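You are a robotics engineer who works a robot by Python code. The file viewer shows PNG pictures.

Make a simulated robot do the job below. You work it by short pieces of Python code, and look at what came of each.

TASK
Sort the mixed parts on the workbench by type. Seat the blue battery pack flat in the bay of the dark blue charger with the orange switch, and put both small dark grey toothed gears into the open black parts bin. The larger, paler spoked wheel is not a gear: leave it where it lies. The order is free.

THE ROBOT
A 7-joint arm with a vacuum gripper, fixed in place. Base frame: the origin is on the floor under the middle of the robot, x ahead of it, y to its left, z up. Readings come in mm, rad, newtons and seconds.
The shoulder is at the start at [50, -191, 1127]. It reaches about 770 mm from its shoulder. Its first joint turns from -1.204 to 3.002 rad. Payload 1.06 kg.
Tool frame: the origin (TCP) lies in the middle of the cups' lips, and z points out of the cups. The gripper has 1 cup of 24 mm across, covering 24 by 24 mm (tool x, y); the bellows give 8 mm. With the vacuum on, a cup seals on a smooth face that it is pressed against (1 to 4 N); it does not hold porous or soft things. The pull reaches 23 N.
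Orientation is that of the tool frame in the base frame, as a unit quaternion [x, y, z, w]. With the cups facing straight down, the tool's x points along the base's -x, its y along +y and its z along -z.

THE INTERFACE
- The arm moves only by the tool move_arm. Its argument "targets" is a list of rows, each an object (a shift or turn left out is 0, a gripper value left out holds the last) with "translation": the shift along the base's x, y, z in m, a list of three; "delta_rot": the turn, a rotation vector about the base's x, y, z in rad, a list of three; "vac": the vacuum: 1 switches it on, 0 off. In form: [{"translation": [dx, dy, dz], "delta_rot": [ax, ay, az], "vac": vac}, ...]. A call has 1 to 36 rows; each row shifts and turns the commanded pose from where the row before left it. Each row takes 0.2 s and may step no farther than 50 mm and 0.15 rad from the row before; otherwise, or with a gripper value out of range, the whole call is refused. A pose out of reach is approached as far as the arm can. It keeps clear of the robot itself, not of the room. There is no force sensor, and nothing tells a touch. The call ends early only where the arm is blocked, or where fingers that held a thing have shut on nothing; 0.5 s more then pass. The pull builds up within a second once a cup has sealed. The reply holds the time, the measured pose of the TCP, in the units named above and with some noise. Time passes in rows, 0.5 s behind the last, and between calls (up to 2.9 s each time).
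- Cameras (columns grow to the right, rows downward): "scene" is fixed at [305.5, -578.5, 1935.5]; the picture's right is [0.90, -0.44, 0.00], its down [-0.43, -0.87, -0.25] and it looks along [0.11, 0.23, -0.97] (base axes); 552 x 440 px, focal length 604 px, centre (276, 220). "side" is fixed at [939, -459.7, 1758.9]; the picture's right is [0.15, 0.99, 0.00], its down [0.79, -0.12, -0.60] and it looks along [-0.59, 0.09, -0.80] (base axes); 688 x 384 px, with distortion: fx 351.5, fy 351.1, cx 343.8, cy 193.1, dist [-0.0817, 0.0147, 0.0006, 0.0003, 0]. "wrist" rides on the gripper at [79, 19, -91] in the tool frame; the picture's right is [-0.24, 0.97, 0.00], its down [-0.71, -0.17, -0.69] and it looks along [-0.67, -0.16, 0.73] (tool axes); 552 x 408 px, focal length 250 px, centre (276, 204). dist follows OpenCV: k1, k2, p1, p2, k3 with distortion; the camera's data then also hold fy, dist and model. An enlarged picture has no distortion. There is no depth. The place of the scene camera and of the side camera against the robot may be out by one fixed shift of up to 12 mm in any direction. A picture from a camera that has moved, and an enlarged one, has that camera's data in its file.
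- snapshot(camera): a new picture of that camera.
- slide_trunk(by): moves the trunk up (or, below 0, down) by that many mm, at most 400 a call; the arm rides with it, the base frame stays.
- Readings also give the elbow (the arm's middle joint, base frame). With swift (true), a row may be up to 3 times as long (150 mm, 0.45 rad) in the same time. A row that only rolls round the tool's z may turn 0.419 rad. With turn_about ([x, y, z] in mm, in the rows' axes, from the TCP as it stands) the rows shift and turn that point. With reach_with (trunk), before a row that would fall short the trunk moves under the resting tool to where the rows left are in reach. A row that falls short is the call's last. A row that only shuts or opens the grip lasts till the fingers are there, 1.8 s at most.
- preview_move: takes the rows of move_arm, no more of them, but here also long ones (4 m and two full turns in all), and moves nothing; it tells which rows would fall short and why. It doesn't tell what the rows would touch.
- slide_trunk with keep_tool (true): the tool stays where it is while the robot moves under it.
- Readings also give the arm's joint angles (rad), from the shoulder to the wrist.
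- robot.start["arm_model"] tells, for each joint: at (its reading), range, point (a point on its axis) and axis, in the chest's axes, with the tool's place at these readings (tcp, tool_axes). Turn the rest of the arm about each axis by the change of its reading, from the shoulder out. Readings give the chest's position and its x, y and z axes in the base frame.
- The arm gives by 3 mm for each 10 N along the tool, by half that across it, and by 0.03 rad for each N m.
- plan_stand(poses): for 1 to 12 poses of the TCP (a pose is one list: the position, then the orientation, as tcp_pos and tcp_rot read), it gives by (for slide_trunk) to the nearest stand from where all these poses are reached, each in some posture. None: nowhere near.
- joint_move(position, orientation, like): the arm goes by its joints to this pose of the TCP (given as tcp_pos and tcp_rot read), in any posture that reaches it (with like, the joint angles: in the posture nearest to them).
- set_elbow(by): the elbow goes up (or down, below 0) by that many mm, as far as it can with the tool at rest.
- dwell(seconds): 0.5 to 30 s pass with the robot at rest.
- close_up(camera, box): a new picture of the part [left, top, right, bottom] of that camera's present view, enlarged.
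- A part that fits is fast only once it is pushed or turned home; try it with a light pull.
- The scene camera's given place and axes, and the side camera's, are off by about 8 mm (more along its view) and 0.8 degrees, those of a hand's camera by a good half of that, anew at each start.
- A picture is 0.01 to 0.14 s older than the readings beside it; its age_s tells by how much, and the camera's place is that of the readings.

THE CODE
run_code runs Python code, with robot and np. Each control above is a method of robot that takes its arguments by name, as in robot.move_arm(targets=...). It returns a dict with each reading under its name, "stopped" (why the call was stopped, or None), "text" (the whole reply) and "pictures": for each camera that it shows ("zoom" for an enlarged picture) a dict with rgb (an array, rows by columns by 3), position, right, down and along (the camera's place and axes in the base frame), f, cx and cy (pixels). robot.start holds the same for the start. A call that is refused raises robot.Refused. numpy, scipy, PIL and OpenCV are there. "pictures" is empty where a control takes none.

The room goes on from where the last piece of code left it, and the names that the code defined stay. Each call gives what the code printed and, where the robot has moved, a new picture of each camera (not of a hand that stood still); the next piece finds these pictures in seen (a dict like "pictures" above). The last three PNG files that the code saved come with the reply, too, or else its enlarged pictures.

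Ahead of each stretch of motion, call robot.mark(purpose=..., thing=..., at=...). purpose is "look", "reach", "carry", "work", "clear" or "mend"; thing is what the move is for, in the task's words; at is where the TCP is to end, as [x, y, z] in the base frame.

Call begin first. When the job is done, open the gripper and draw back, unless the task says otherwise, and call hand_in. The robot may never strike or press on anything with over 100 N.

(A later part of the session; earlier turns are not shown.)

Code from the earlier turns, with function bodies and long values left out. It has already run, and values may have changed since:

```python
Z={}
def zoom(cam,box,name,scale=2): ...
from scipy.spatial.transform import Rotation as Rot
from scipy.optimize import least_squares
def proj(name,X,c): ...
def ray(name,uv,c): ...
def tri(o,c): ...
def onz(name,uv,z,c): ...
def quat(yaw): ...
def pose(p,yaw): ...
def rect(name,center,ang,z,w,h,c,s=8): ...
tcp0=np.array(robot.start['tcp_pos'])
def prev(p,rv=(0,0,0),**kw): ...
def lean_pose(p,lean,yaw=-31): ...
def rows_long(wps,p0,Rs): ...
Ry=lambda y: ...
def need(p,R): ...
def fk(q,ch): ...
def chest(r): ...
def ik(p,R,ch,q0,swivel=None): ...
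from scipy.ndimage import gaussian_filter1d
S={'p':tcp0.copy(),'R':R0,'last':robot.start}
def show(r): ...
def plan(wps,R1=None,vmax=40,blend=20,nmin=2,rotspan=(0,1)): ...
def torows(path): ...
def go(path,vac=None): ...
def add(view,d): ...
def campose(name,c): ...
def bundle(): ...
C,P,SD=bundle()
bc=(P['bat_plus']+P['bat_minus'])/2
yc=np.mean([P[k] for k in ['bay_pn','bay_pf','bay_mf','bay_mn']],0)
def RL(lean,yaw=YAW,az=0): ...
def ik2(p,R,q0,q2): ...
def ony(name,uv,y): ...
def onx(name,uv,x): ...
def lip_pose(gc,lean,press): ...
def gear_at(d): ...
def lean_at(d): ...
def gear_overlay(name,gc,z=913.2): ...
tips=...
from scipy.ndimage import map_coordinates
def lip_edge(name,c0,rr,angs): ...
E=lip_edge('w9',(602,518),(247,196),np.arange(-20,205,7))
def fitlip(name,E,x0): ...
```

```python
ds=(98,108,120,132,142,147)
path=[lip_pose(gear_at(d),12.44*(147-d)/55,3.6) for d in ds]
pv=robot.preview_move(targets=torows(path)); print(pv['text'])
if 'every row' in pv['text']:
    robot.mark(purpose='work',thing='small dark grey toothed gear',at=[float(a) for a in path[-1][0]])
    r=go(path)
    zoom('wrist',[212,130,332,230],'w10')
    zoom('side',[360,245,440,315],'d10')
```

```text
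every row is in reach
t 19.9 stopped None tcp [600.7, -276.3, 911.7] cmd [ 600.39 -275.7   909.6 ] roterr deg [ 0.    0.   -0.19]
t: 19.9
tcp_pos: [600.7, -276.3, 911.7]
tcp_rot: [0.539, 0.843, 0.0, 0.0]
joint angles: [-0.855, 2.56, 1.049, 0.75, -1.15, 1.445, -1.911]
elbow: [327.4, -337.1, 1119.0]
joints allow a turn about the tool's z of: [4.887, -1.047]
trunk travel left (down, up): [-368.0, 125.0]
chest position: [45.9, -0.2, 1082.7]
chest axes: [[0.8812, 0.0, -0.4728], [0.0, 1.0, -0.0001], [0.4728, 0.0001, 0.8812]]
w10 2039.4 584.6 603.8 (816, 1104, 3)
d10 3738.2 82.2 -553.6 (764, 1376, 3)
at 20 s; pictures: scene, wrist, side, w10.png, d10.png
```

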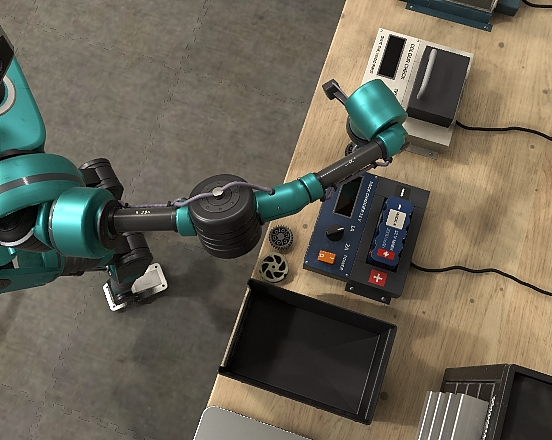

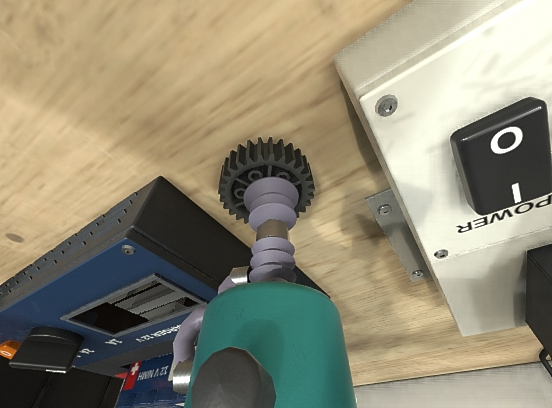

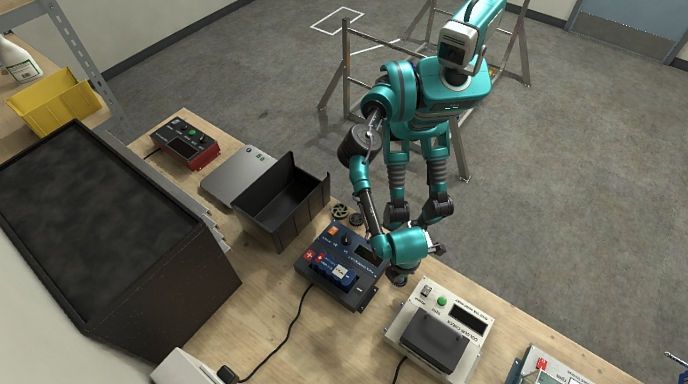

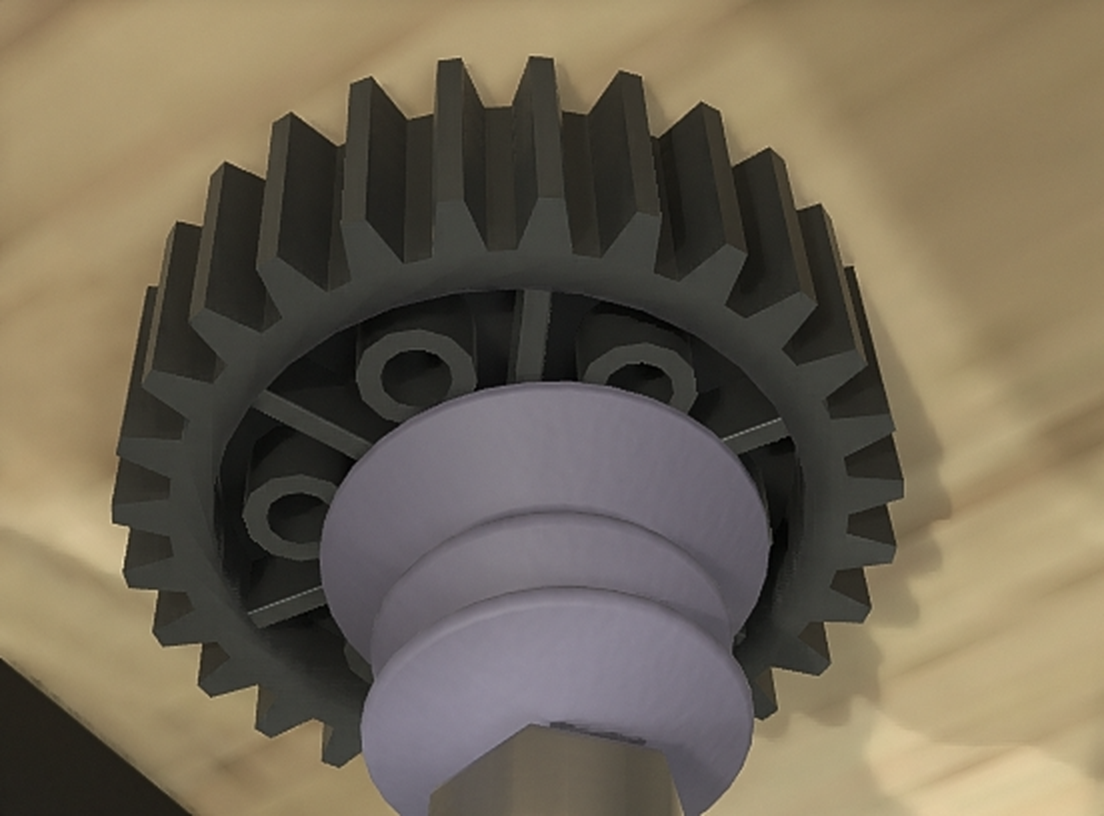

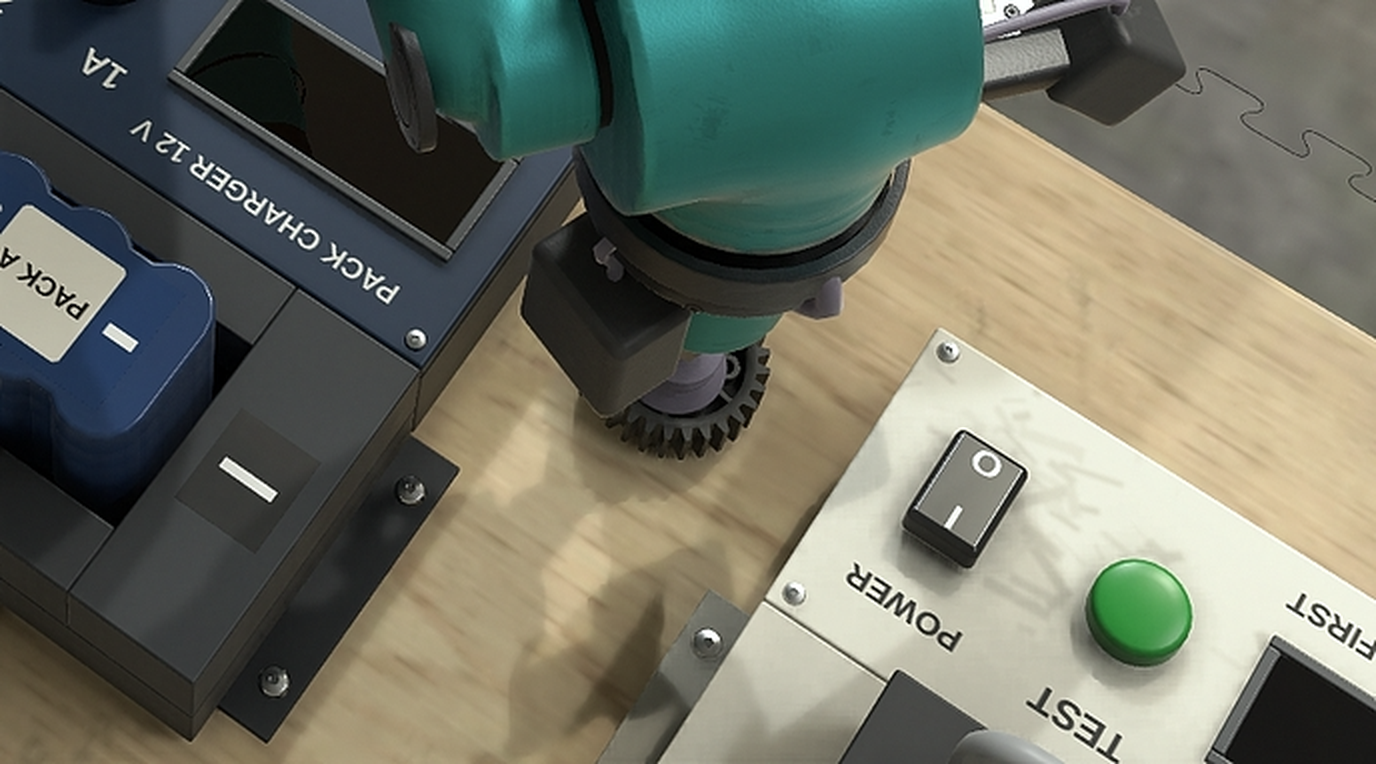

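```python
binc=np.mean([P[k] for k in P if k.startswith('bin')],0)
e1=P['bin_fl']+P['bin_fr']-P['bin_nl']-P['bin_nr'];e1[2]=0;e1/=np.linalg.norm(e1);e2=np.cross([0,0,1],e1)
loc=lambda X:np.array([(X-binc)@e1,(X-binc)@e2,X[2]])
print(binc,e1,[loc(P[k]) for k in P if k.startswith('bin')])
print('floor',loc(tri(dict(sn=(741,797),wn=(267,498)),C)),loc(tri(dict(sn=(240,622),dn=(677,255)),C)))
print('front lip',loc(tri(dict(dn=(679,163),wn=(178,103)),C)),'ledge',loc(tri(dict(sn=(773,815),wn=(101,637)),C)))
T5=np.array([565.6,-439.2,968.5]);ca=np.array([np.cos(np.radians(101.5)),np.sin(np.radians(101.5)),0]);cb_=np.cross([0,0,1],ca)
for n,uv in [('s5',(330,45)),('s5',(402,10)),('d5',(932,155)),('d5',(862,82)),('d5',(885,198))]:
    X=onz(n,uv,T5[2]+100,C)-T5; print(n,round(X@ca),round(X@cb_))
drop2=binc+45*e1-10*e2; drop2[2]=918
robot.mark(purpose='carry',thing='small dark grey toothed gear',at=[float(a) for a in drop2])
p0=S['p'].copy()
r=go([(p0+d,S['R']) for d in ([0,0,3],[0,0,10],[-2,-1,25],[-5,-3,45])])
zoom('wrist',[180,110,380,300],'w11')
```

```text
[ 349.64 -547.95 1024.16] [ 0.71 -0.7   0.  ] [array([ 115.06,   73.5 , 1023.12]), array([ 115.22,  -73.5 , 1023.88]), array([-115.77,   72.88, 1025.3 ]), array([-114.52,  -72.88, 1024.34])]
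floor [108.57 -66.32 906.77] [-106.79  -64.78  904.56]
front lip [-114.82  -61.5   968.15] ledge [ 107.82  -66.75 1018.43]
s5 108 5
s5 104 -15
d5 105 -8
d5 95 23
d5 87 -16
t 21.1 stopped None tcp [594.6, -279.7, 954.6] cmd [ 595.39 -278.7   954.6 ] roterr deg [-0.04  0.16 -0.09]
t: 21.1
tcp_pos: [594.6, -279.7, 954.6]
tcp_rot: [0.538, 0.843, -0.001, -0.001]
joint angles: [-0.766, 2.552, 1.033, 0.764, -1.134, 1.522, -1.913]
elbow: [319.7, -338.9, 1140.2]
joints allow a turn about the tool's z of: [4.887, -1.047]
trunk travel left (down, up): [-368.0, 125.0]
chest position: [46.2, -0.3, 1082.7]
chest axes: [[0.881, 0.0, -0.4732], [0.0, 1.0, 0.0], [0.4732, 0.0, 0.881]]
w11 1073.4 534.8 403.8 (816, 1104, 3)
at 21 s; pictures: scene, wrist, side, w11.png
```

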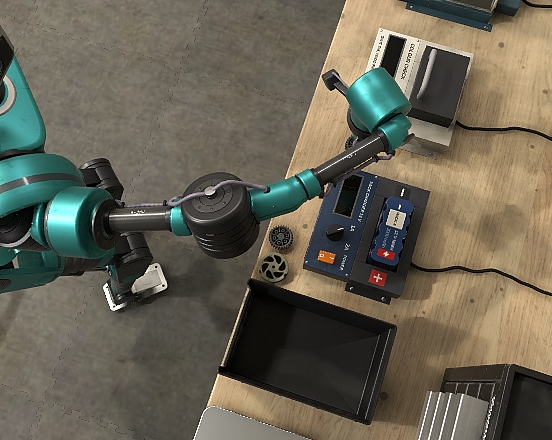

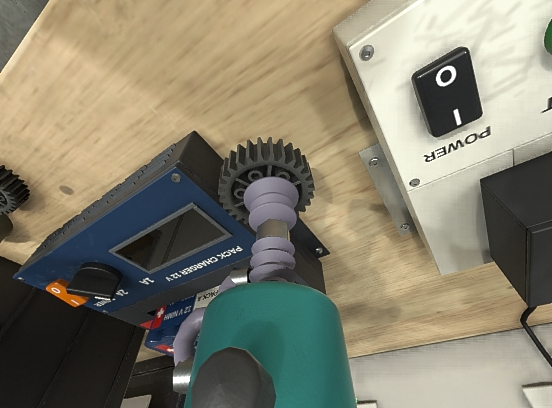

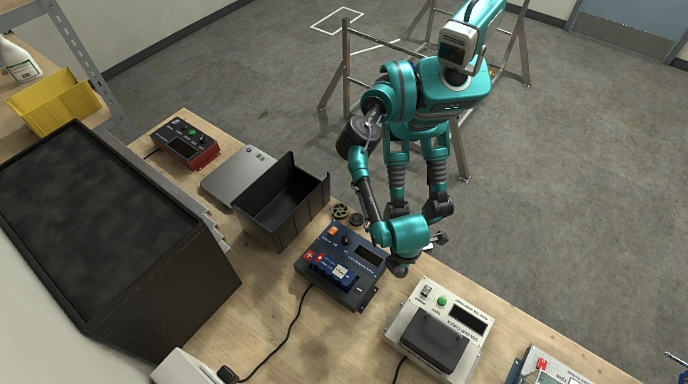

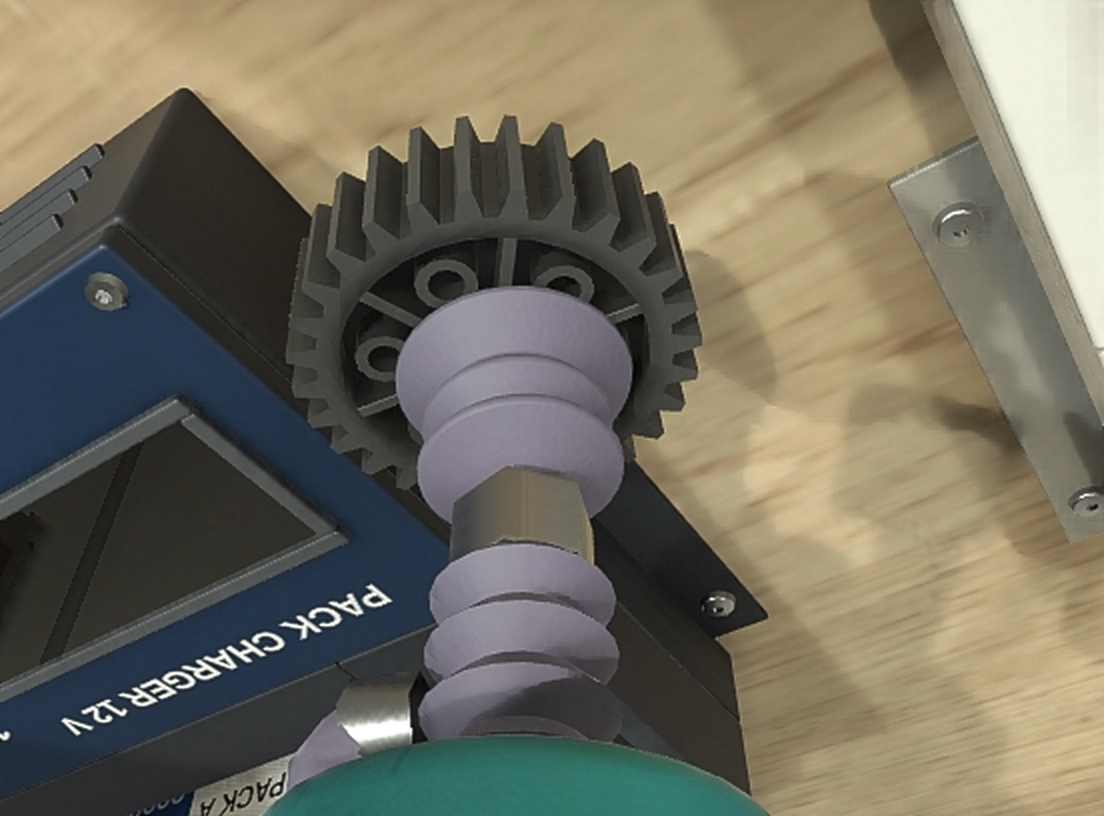

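```python
for yaw in (-55,-60,-65):
    Rb=Ry(yaw); dp=binc+45*e1+(-10+(yaw+55)*.6)*e2; dp[2]=915.5
    path=plan([np.array([570,-305,1020.]),np.array([490,-420,1072.]),np.r_[dp[:2],1072],np.r_[dp[:2],926]],Rb,vmax=42,blend=18,rotspan=(.05,.55))+[(np.r_[dp[:2],z],Rb) for z in (921,918,915.5)]
    pv=robot.preview_move(targets=torows(path)); print(yaw,len(path),pv['text'])
    if 'every row' in pv['text']: break
for p,R in path: print(loc(p).round())
ok=all(p[2]>1055 for p,R in path if 35<loc(p)[1]<115)
if 'every row' in pv['text'] and ok:
    robot.mark(purpose='carry',thing='small dark grey toothed gear',at=[float(a) for a in dp])
    r=go(path)
    zoom('side',[222,130,372,260],'d12')
    zoom('scene',[205,215,415,435],'s12')
```

```text
-55 19 every row is in reach
[-15. 359. 963.]
[-15. 347. 986.]
[ -13.  323. 1018.]
[  -7.  287. 1035.]
[  -1.  249. 1050.]
[   6.  211. 1063.]
[  13.  172. 1071.]
[  20.  132. 1072.]
[  27.   92. 1072.]
[  34.   52. 1072.]
[  41.   13. 1071.]
[  45.  -10. 1043.]
[  45.  -10. 1002.]
[ 45. -10. 962.]
[ 45. -10. 936.]
[ 45. -10. 926.]
[ 45. -10. 921.]
[ 45. -10. 918.]
[ 45. -10. 916.]
t 25.1 stopped None tcp [374.7, -587.0, 917.3] cmd [ 374.58 -586.72  915.5 ] roterr deg [-0.05 -0.1  -0.18]
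t: 25.1
tcp_pos: [374.7, -587.0, 917.3]
tcp_rot: [0.463, 0.886, 0.0, 0.001]
joint angles: [-0.274, 1.66, 0.761, 1.045, -1.511, 1.592, -2.641]
elbow: [108.8, -490.1, 1090.0]
joints allow a turn about the tool's z of: [5.585, -0.349]
trunk travel left (down, up): [-368.0, 125.0]
chest position: [46.0, -0.2, 1082.3]
chest axes: [[0.8808, 0.0, -0.4735], [0.0, 1.0, -0.0001], [0.4735, 0.0001, 0.8808]]
d12 2038.0 963.4 371.2 (764, 1376, 3)
s12 2417.8 416.0 20.0 (880, 1104, 3)
at 25 s; pictures: scene, wrist, side, d12.png, s12.png
```

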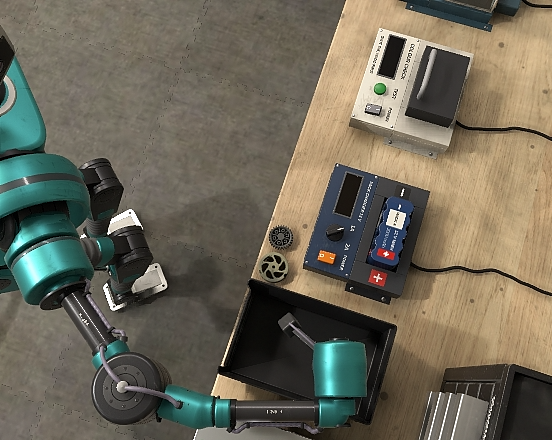

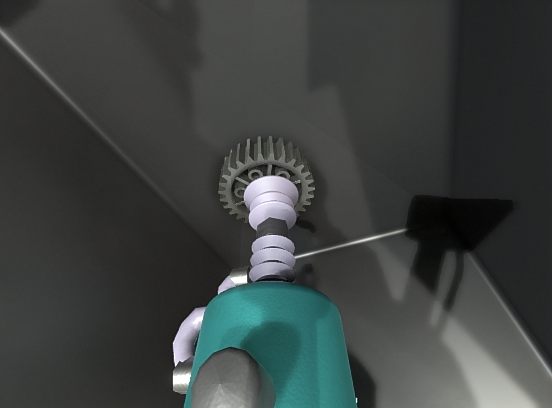

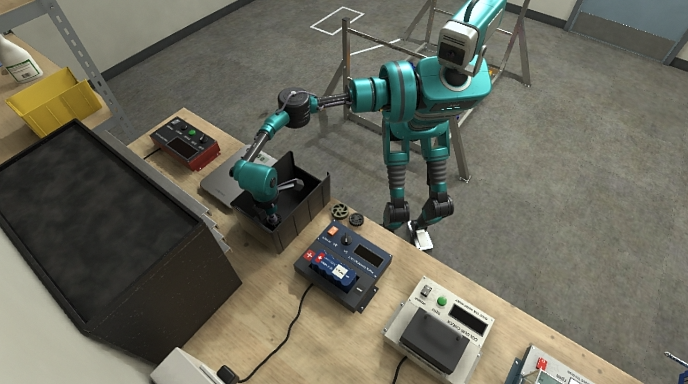

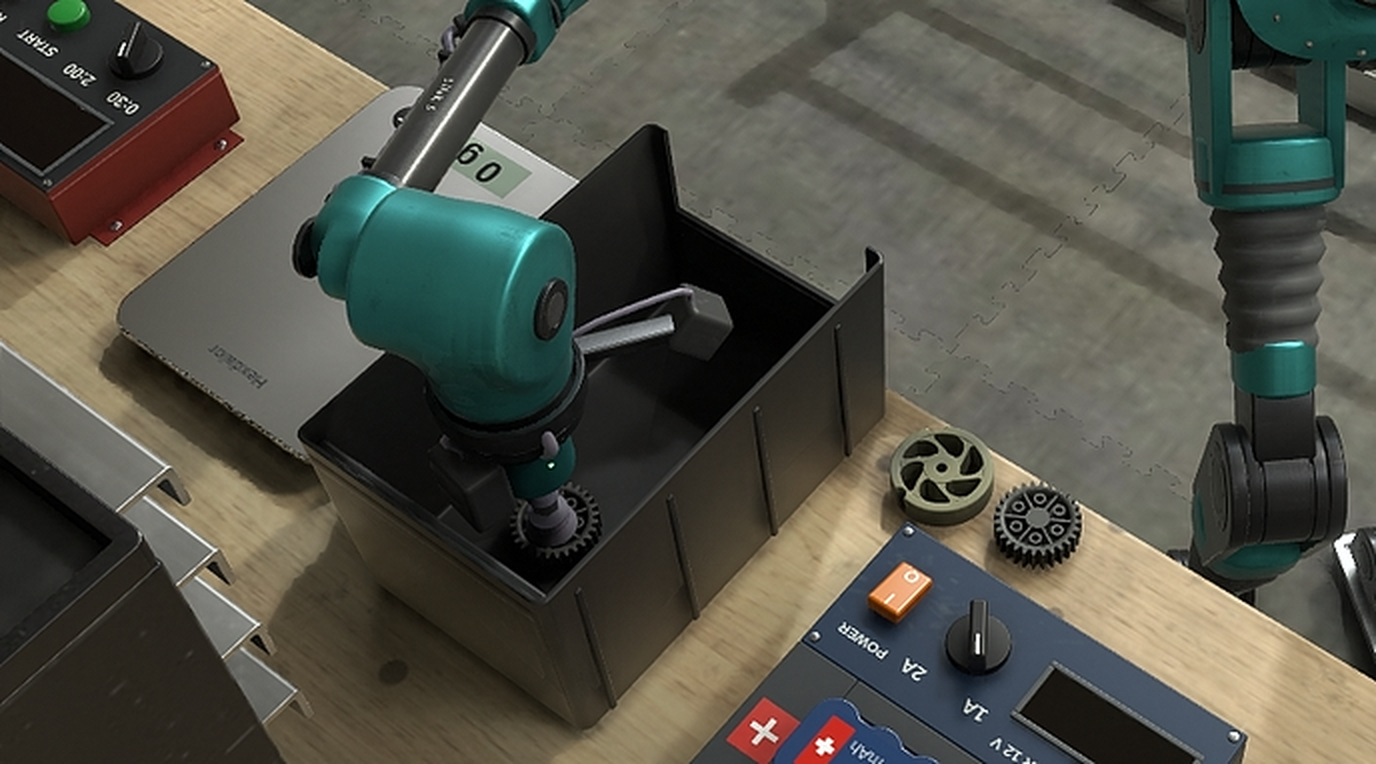

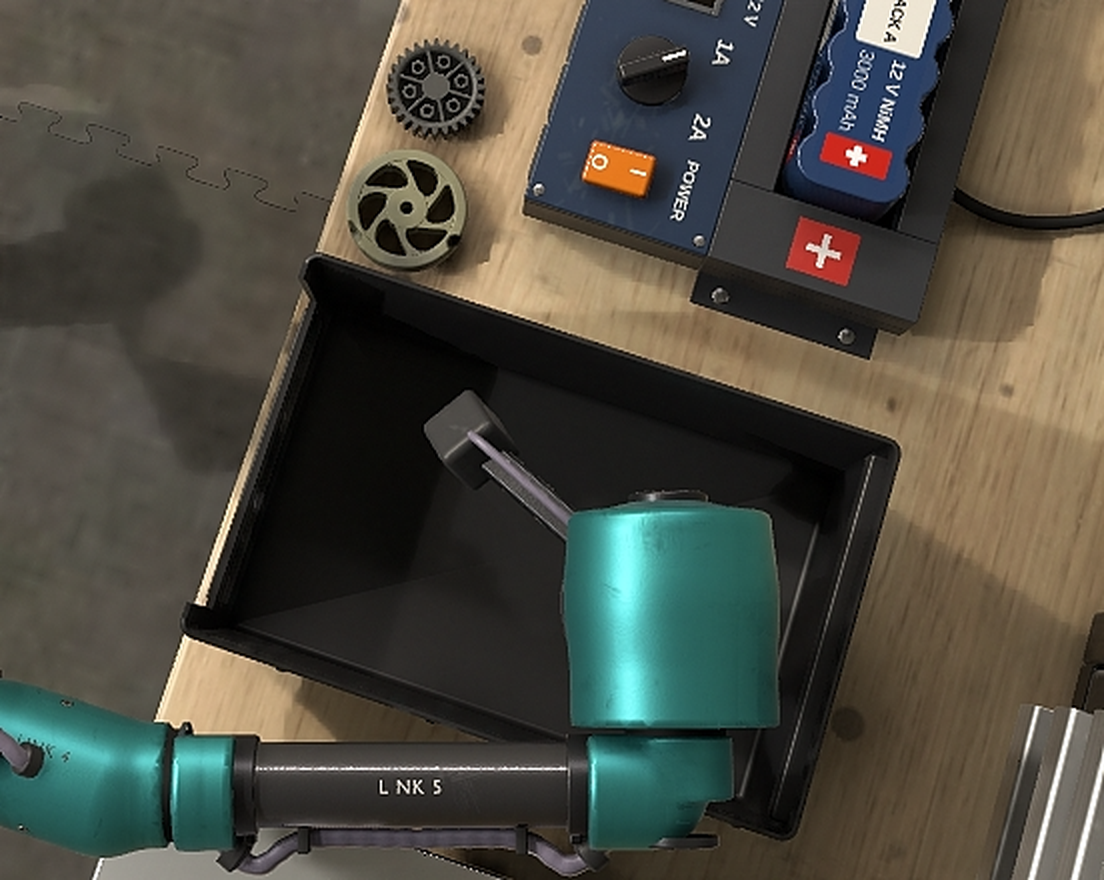

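```python
g1=P['g1']; p0=S['p'].copy();Rs=S['R']
up=[(p0,Rs),(p0+[0,0,2],Rs),(p0+[0,0,7],Rs)]
S['p']=p0+[0,0,7]
path=plan([np.r_[p0[:2],1062],np.array([393,-430,1062.]),np.r_[g1[:2],1020],np.r_[g1[:2],921]],vmax=44,blend=18)+[(np.r_[g1[:2],z],Rs) for z in (914,911,909)]
S['p']=p0
pv=robot.preview_move(targets=torows(up+path)); print(len(path),pv['text'])
print([loc(p).round().tolist() for p,R in path])
ok=all(p[2]>1045 for p,R in path if 45<loc(p)[1]<105)
if 'every row' in pv['text'] and ok:
    robot.mark(purpose='clear',thing='small dark grey toothed gear',at=[float(a) for a in up[-1][0]])
    r=go(up,vac={0:0})
    robot.mark(purpose='reach',thing='second small dark grey toothed gear',at=[float(a) for a in g1])
    r=go(path,vac={len(path)-2:1})
    zoom('wrist',[180,110,380,300],'w13');gear_overlay('w13',g1,912.8)
```

```text
16 every row is in reach
[[45.0, -10.0, 933.0], [45.0, -10.0, 961.0], [45.0, -10.0, 1004.0], [43.0, -8.0, 1047.0], [20.0, 21.0, 1062.0], [-6.0, 56.0, 1062.0], [-33.0, 90.0, 1062.0], [-59.0, 123.0, 1055.0], [-83.0, 154.0, 1035.0], [-99.0, 174.0, 1002.0], [-99.0, 176.0, 959.0], [-99.0, 176.0, 931.0], [-99.0, 176.0, 921.0], [-99.0, 176.0, 914.0], [-99.0, 176.0, 911.0], [-99.0, 176.0, 909.0]]
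t 26.2 stopped None tcp [374.1, -588.1, 923.5] cmd [ 374.58 -586.72  922.5 ] roterr deg [ 0.    0.   -0.18]
t: 26.2
tcp_pos: [374.1, -588.1, 923.5]
tcp_rot: [0.463, 0.886, 0.0, 0.0]
joint angles: [-0.258, 1.66, 0.766, 1.044, -1.522, 1.613, -2.644]
elbow: [109.1, -491.3, 1093.0]
joints allow a turn about the tool's z of: [5.585, -0.349]
trunk travel left (down, up): [-368.0, 125.0]
chest position: [46.2, -0.2, 1082.2]
chest axes: [[0.8807, 0.0, -0.4737], [0.0, 1.0, -0.0001], [0.4737, 0.0001, 0.8807]]
t 29.6 stopped None tcp [402.3, -353.3, 912.1] cmd [ 402.45 -353.25  909.  ] roterr deg [-0.05 -0.1  -0.18]
t: 29.6
tcp_pos: [402.3, -353.3, 912.1]
tcp_rot: [0.463, 0.886, 0.0, 0.001]
joint angles: [-0.394, 1.824, 0.833, 1.735, -1.429, 1.473, -1.829]
elbow: [149.8, -476.6, 1117.8]
joints allow a turn about the tool's z of: [4.712, -1.047]
trunk travel left (down, up): [-368.0, 125.0]
chest position: [46.0, -0.2, 1082.2]
chest axes: [[0.8808, 0.0, -0.4736], [0.0, 1.0, -0.0001], [0.4736, 0.0001, 0.8808]]
w13 1073.4 534.8 403.8 (816, 1104, 3)
at 30 s; pictures: scene, wrist, side, w13.png
```

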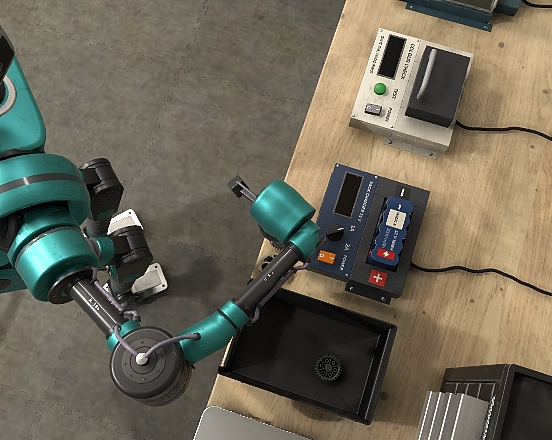

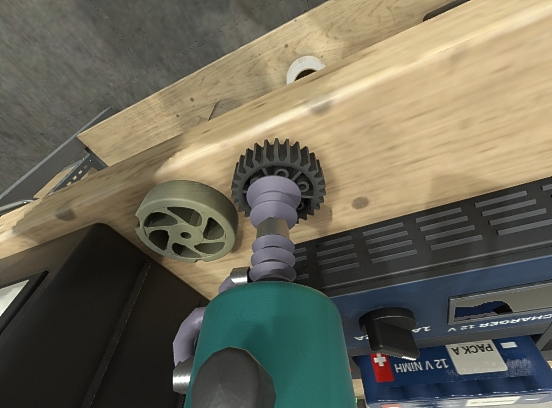

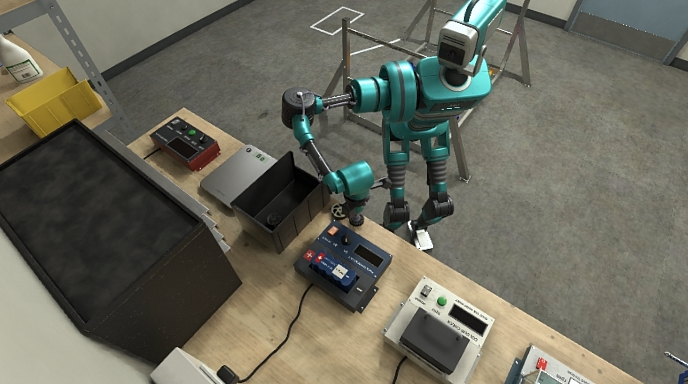

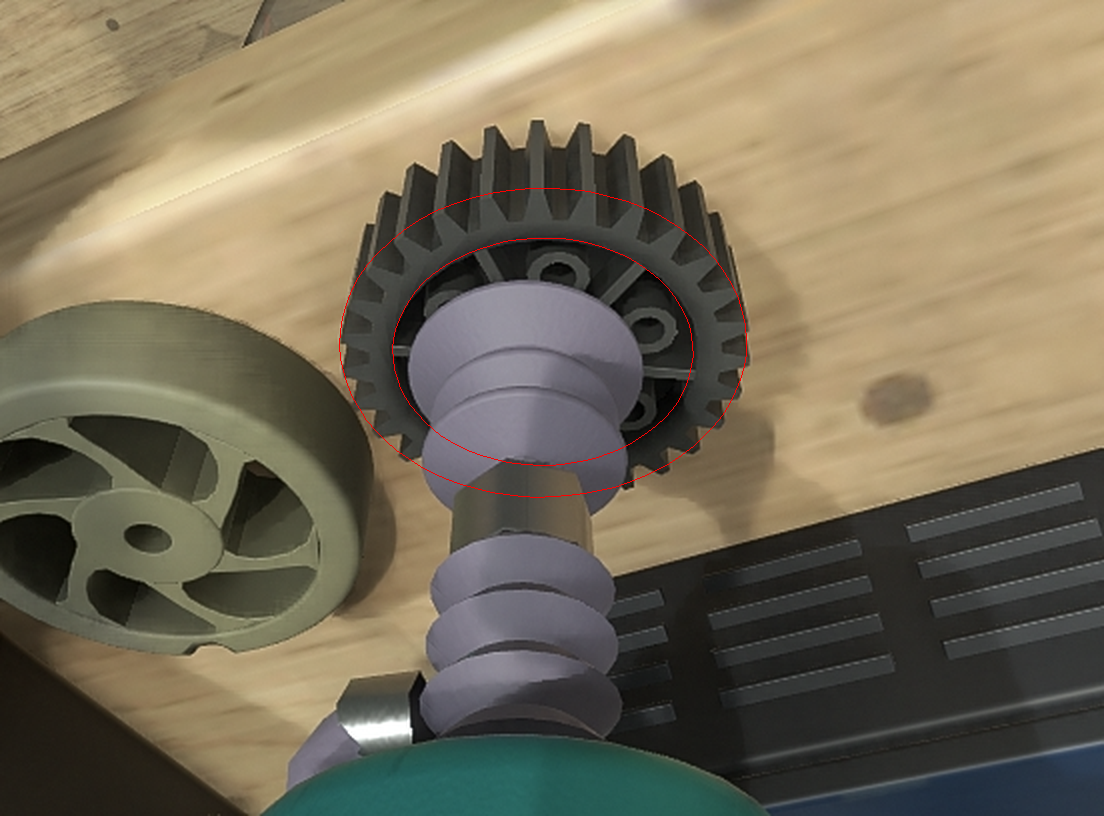

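```python
Z['s0']=seen['scene']; print('gear in bin',loc(onz('s0',(328.5,368),918,C)))
dp=binc-9*e1-10*e2; dp[2]=916
p0=S['p'].copy();Rs=S['R']
up=[(p0+[0,0,1],Rs),(p0+[0,0,4],Rs)]
S['p']=p0+[0,0,4]
path=plan([np.r_[p0[:2],1035],np.array([378,-420,1074.]),np.r_[dp[:2],1074],np.r_[dp[:2],926]],vmax=42,blend=18)+[(np.r_[dp[:2],z],Rs) for z in (921,918,916)]
S['p']=p0
pv=robot.preview_move(targets=torows(up+path)); print(len(path),pv['text'])
print([loc(p).round().tolist() for p,R in path])
ok=all(p[2]>1055 for p,R in path if 35<loc(p)[1]<115)
if 'every row' in pv['text'] and ok:
    robot.mark(purpose='carry',thing='second small dark grey toothed gear',at=[float(a) for a in dp])
    r=go(up+path)
    zoom('side',[222,130,372,260],'d14')
```

```text
gear in bin [ 42.62 -11.65 918.  ]
17 every row is in reach
[[-99.0, 176.0, 923.0], [-99.0, 176.0, 948.0], [-99.0, 175.0, 988.0], [-98.0, 172.0, 1027.0], [-86.0, 145.0, 1053.0], [-70.0, 112.0, 1070.0], [-53.0, 77.0, 1074.0], [-35.0, 41.0, 1074.0], [-17.0, 6.0, 1072.0], [-9.0, -10.0, 1041.0], [-9.0, -10.0, 1001.0], [-9.0, -10.0, 961.0], [-9.0, -10.0, 936.0], [-9.0, -10.0, 926.0], [-9.0, -10.0, 921.0], [-9.0, -10.0, 918.0], [-9.0, -10.0, 916.0]]
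t 34.3 stopped None tcp [336.1, -548.4, 916.8] cmd [ 336.21 -548.73  916.  ] roterr deg [-0.1   0.05 -0.18]
t: 34.3
tcp_pos: [336.1, -548.4, 916.8]
tcp_rot: [0.463, 0.886, -0.001, 0.0]
joint angles: [1.075, 1.758, -0.702, 1.37, -1.398, 1.492, -2.498]
elbow: [59.4, -491.2, 1116.1]
joints allow a turn about the tool's z of: [5.585, -0.349]
trunk travel left (down, up): [-368.0, 125.0]
chest position: [46.1, -0.3, 1082.5]
chest axes: [[0.8809, 0.0, -0.4733], [0.0, 1.0, 0.0], [0.4733, 0.0, 0.8809]]
d14 2038.0 963.4 371.2 (764, 1376, 3)
at 34 s; pictures: scene, wrist, side, d14.png
```

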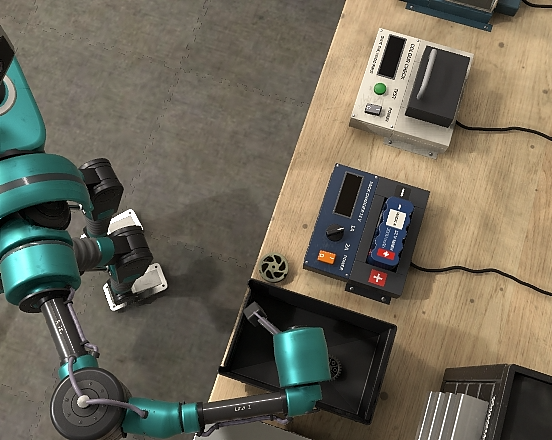

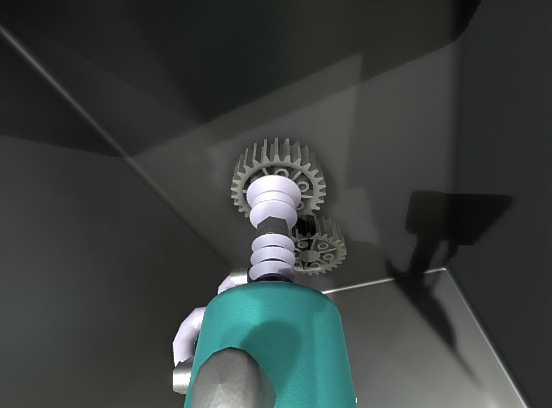

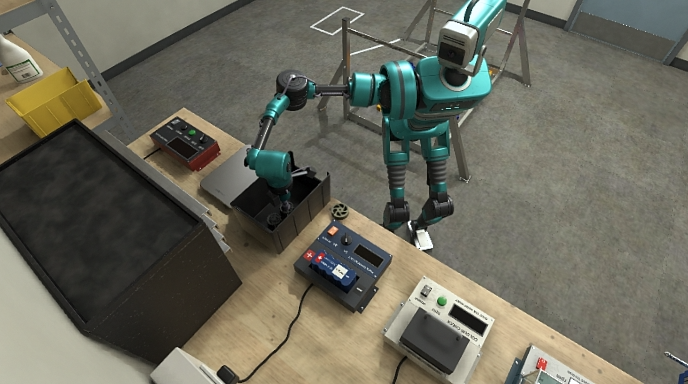

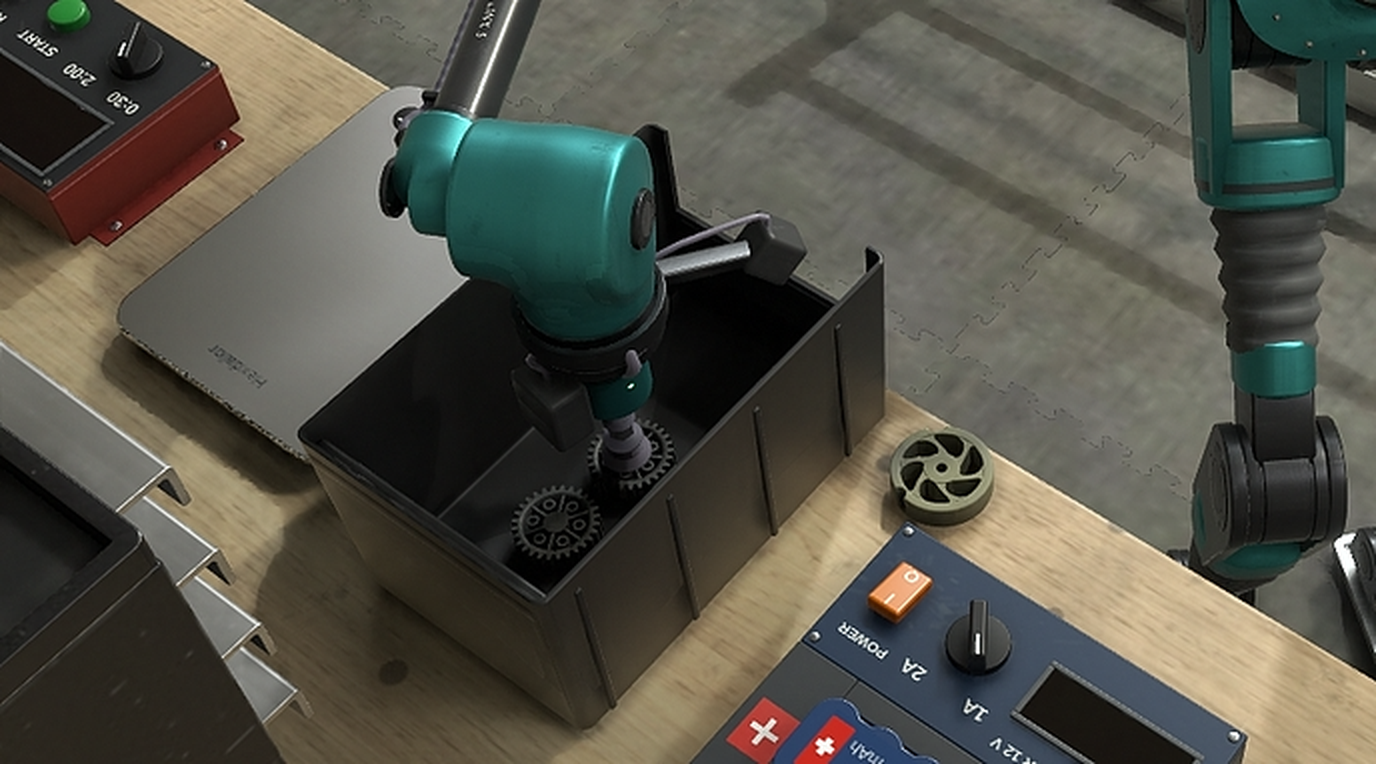

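```python
p0=S['p'].copy();Rs=S['R']
up=[(p0,Rs),(p0+[0,0,1.5],Rs),(p0+[0,0,7],Rs)]
S['p']=p0+[0,0,7]
end=np.array([330,-490,1130.])
path=plan([np.r_[p0[:2],1075],end],vmax=44,blend=15)
S['p']=p0
pv=robot.preview_move(targets=torows(up+path)); print(len(path),pv['text'])
if 'every row' in pv['text']:
    robot.mark(purpose='clear',thing='second small dark grey toothed gear',at=[float(a) for a in end])
    r=go(up+path,vac={0:0})
    zoom('side',[222,140,372,260],'d15')
    zoom('side',[290,215,400,315],'d16')
    zoom('scene',[300,155,445,305],'s16')
```

```text
8 every row is in reach
t 37.1 stopped None tcp [327.9, -489.0, 1130.8] cmd [ 330. -490. 1130.] roterr deg [-0.1   0.05 -0.18]
t: 37.1
tcp_pos: [327.9, -489.0, 1130.8]
tcp_rot: [0.463, 0.886, -0.001, 0.0]
joint angles: [0.679, 2.119, -0.072, 1.306, -1.079, 1.826, -2.452]
elbow: [62.9, -447.0, 1232.6]
joints allow a turn about the tool's z of: [5.76, -0.524]
trunk travel left (down, up): [-368.0, 125.0]
chest position: [46.3, -0.2, 1081.9]
chest axes: [[0.8805, 0.0, -0.4741], [0.0, 1.0, -0.0001], [0.4741, 0.0001, 0.8805]]
d15 2209.6 986.8 338.0 (764, 1376, 3)
d16 2647.2 678.8 -165.0 (764, 1376, 3)
s16 3546.0 -14.2 381.4 (880, 1104, 3)
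at 37 s; pictures: scene, wrist, side, d15.png, d16.png, s16.png
```

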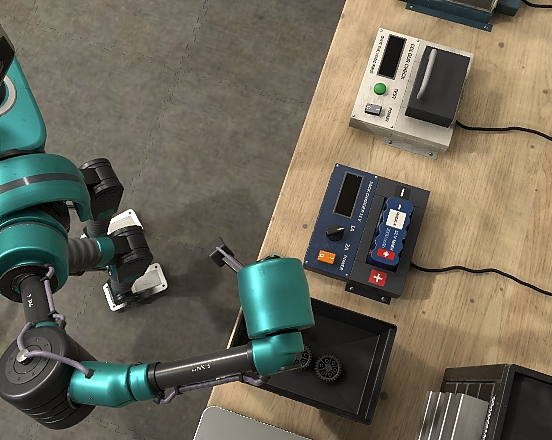

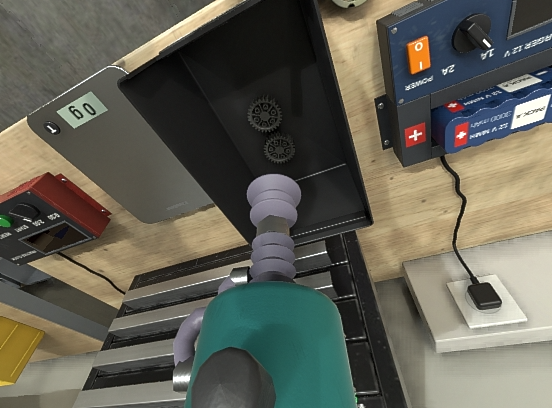

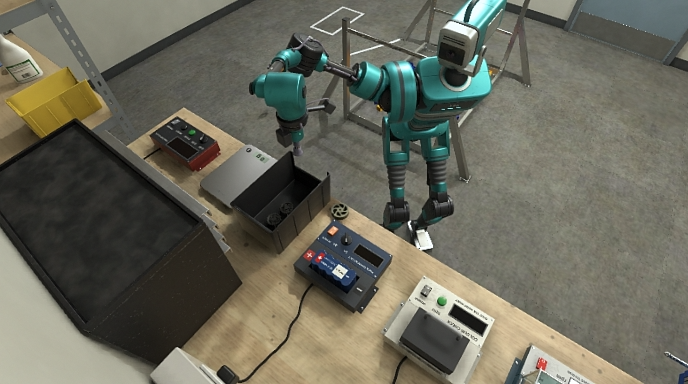

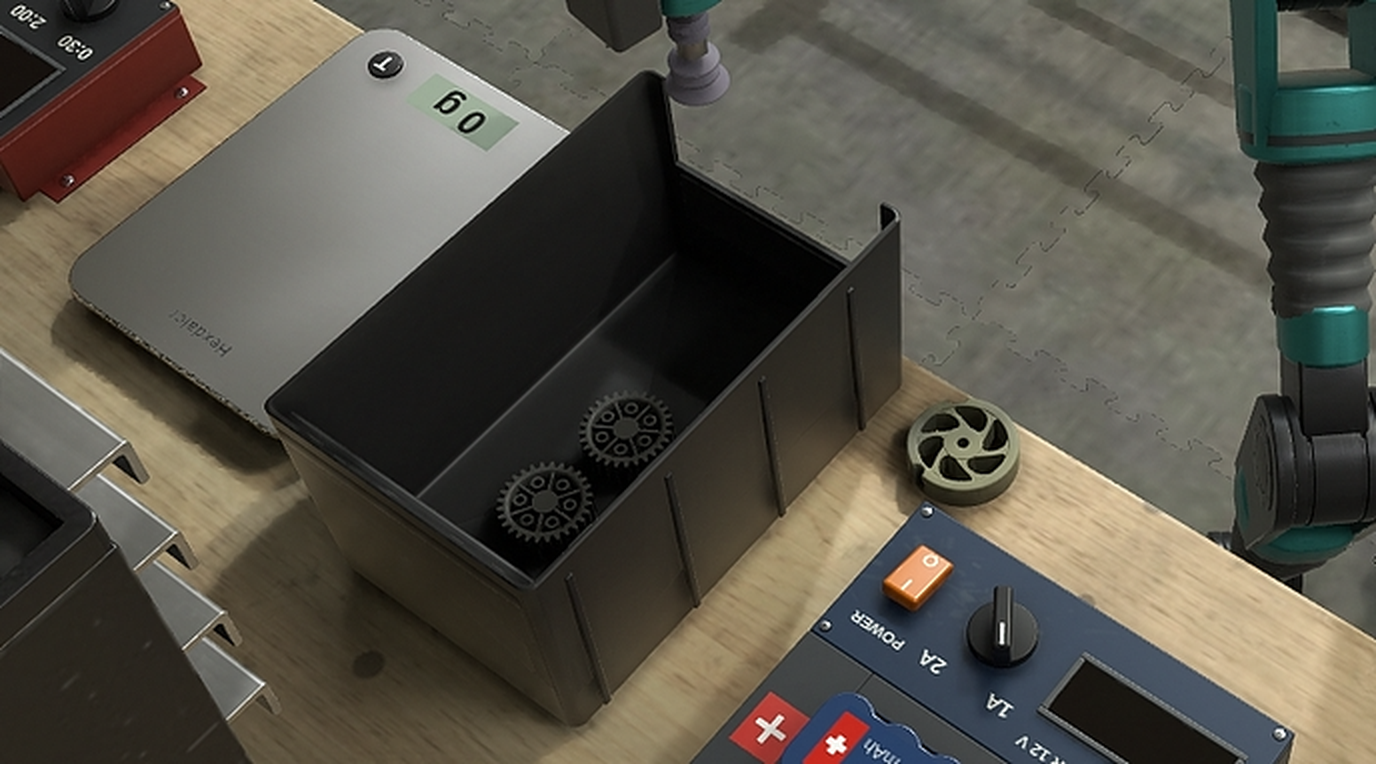

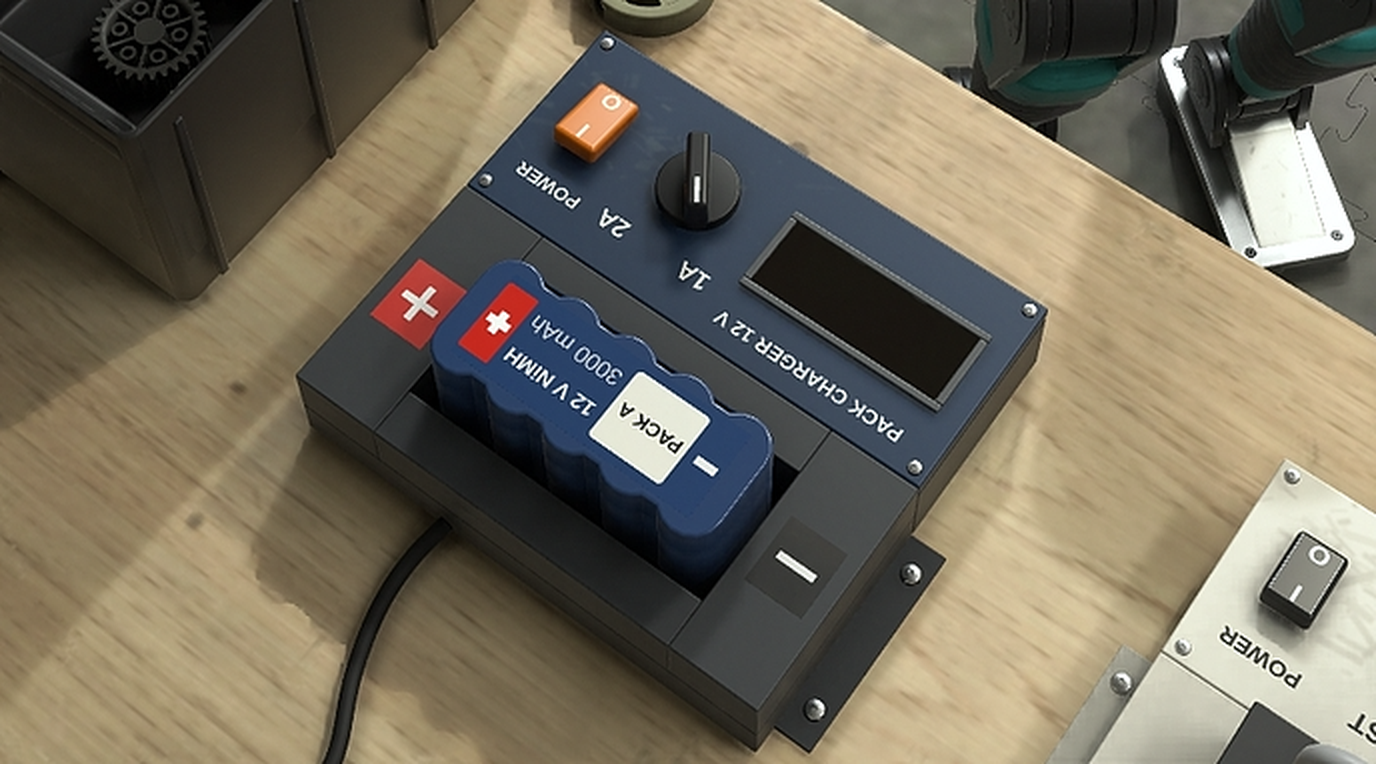

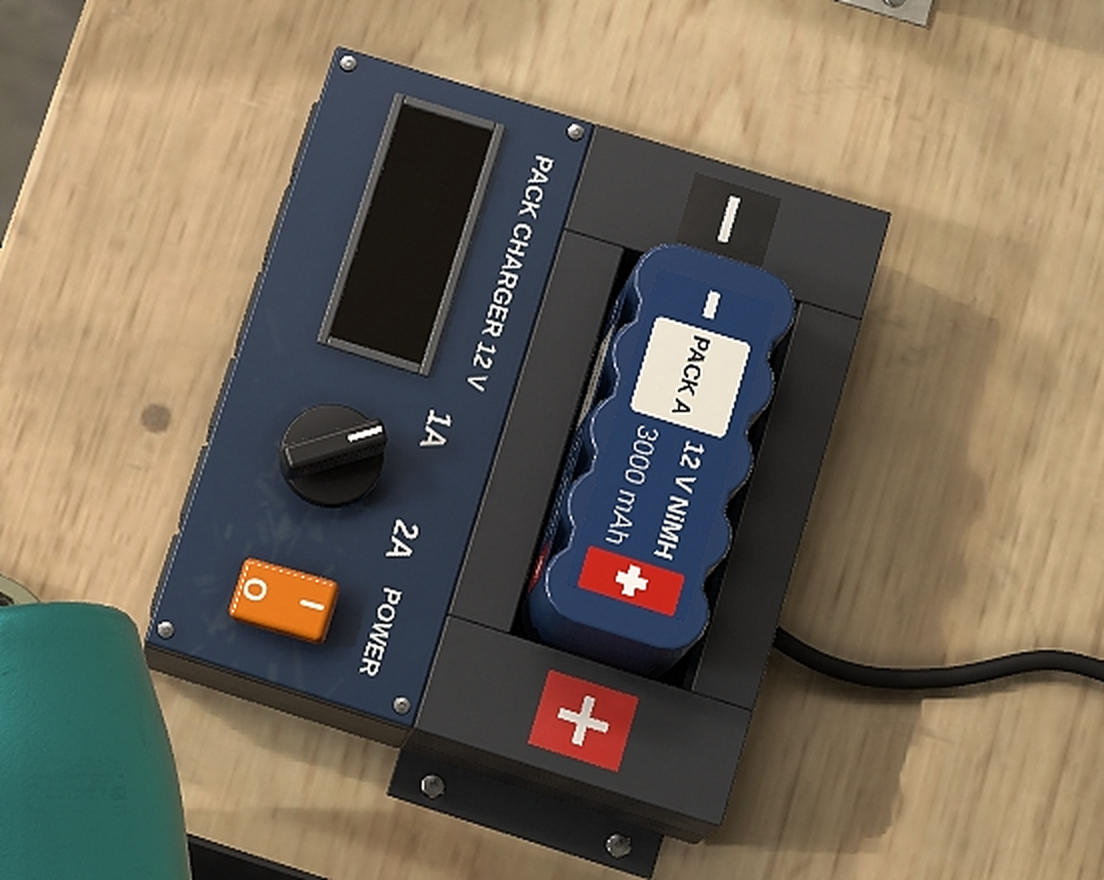

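```python
a=tri(dict(s16=(631,580),d16=(498,322)),C);b=tri(dict(s16=(711,304),d16=(705,465)),C)
print(a,b,(a+b)/2-yc)
print([tri(o,C)[2].round(1) for o in (dict(s16=(589,545),d16=(537,299)),dict(s16=(684,574),d16=(486,364)),dict(s16=(674,615),d16=(458,343)),dict(s16=(578,585),d16=(510,282)))])
print('bay floor',np.mean([P[k][2] for k in P if k.startswith('au')]),'old top',bc[2])
```

```text
[ 536.4  -468.2   967.74] [ 595.49 -408.91  968.25] [-0.66  0.42 28.61]
[np.float64(968.9), np.float64(967.4), np.float64(968.0), np.float64(967.8)]
bay floor 917.710436523972 old top 950.060841576564
at 37 s; pictures: none, as the robot has not moved
```

Request:
hand_in()

```text
Handed in.
```

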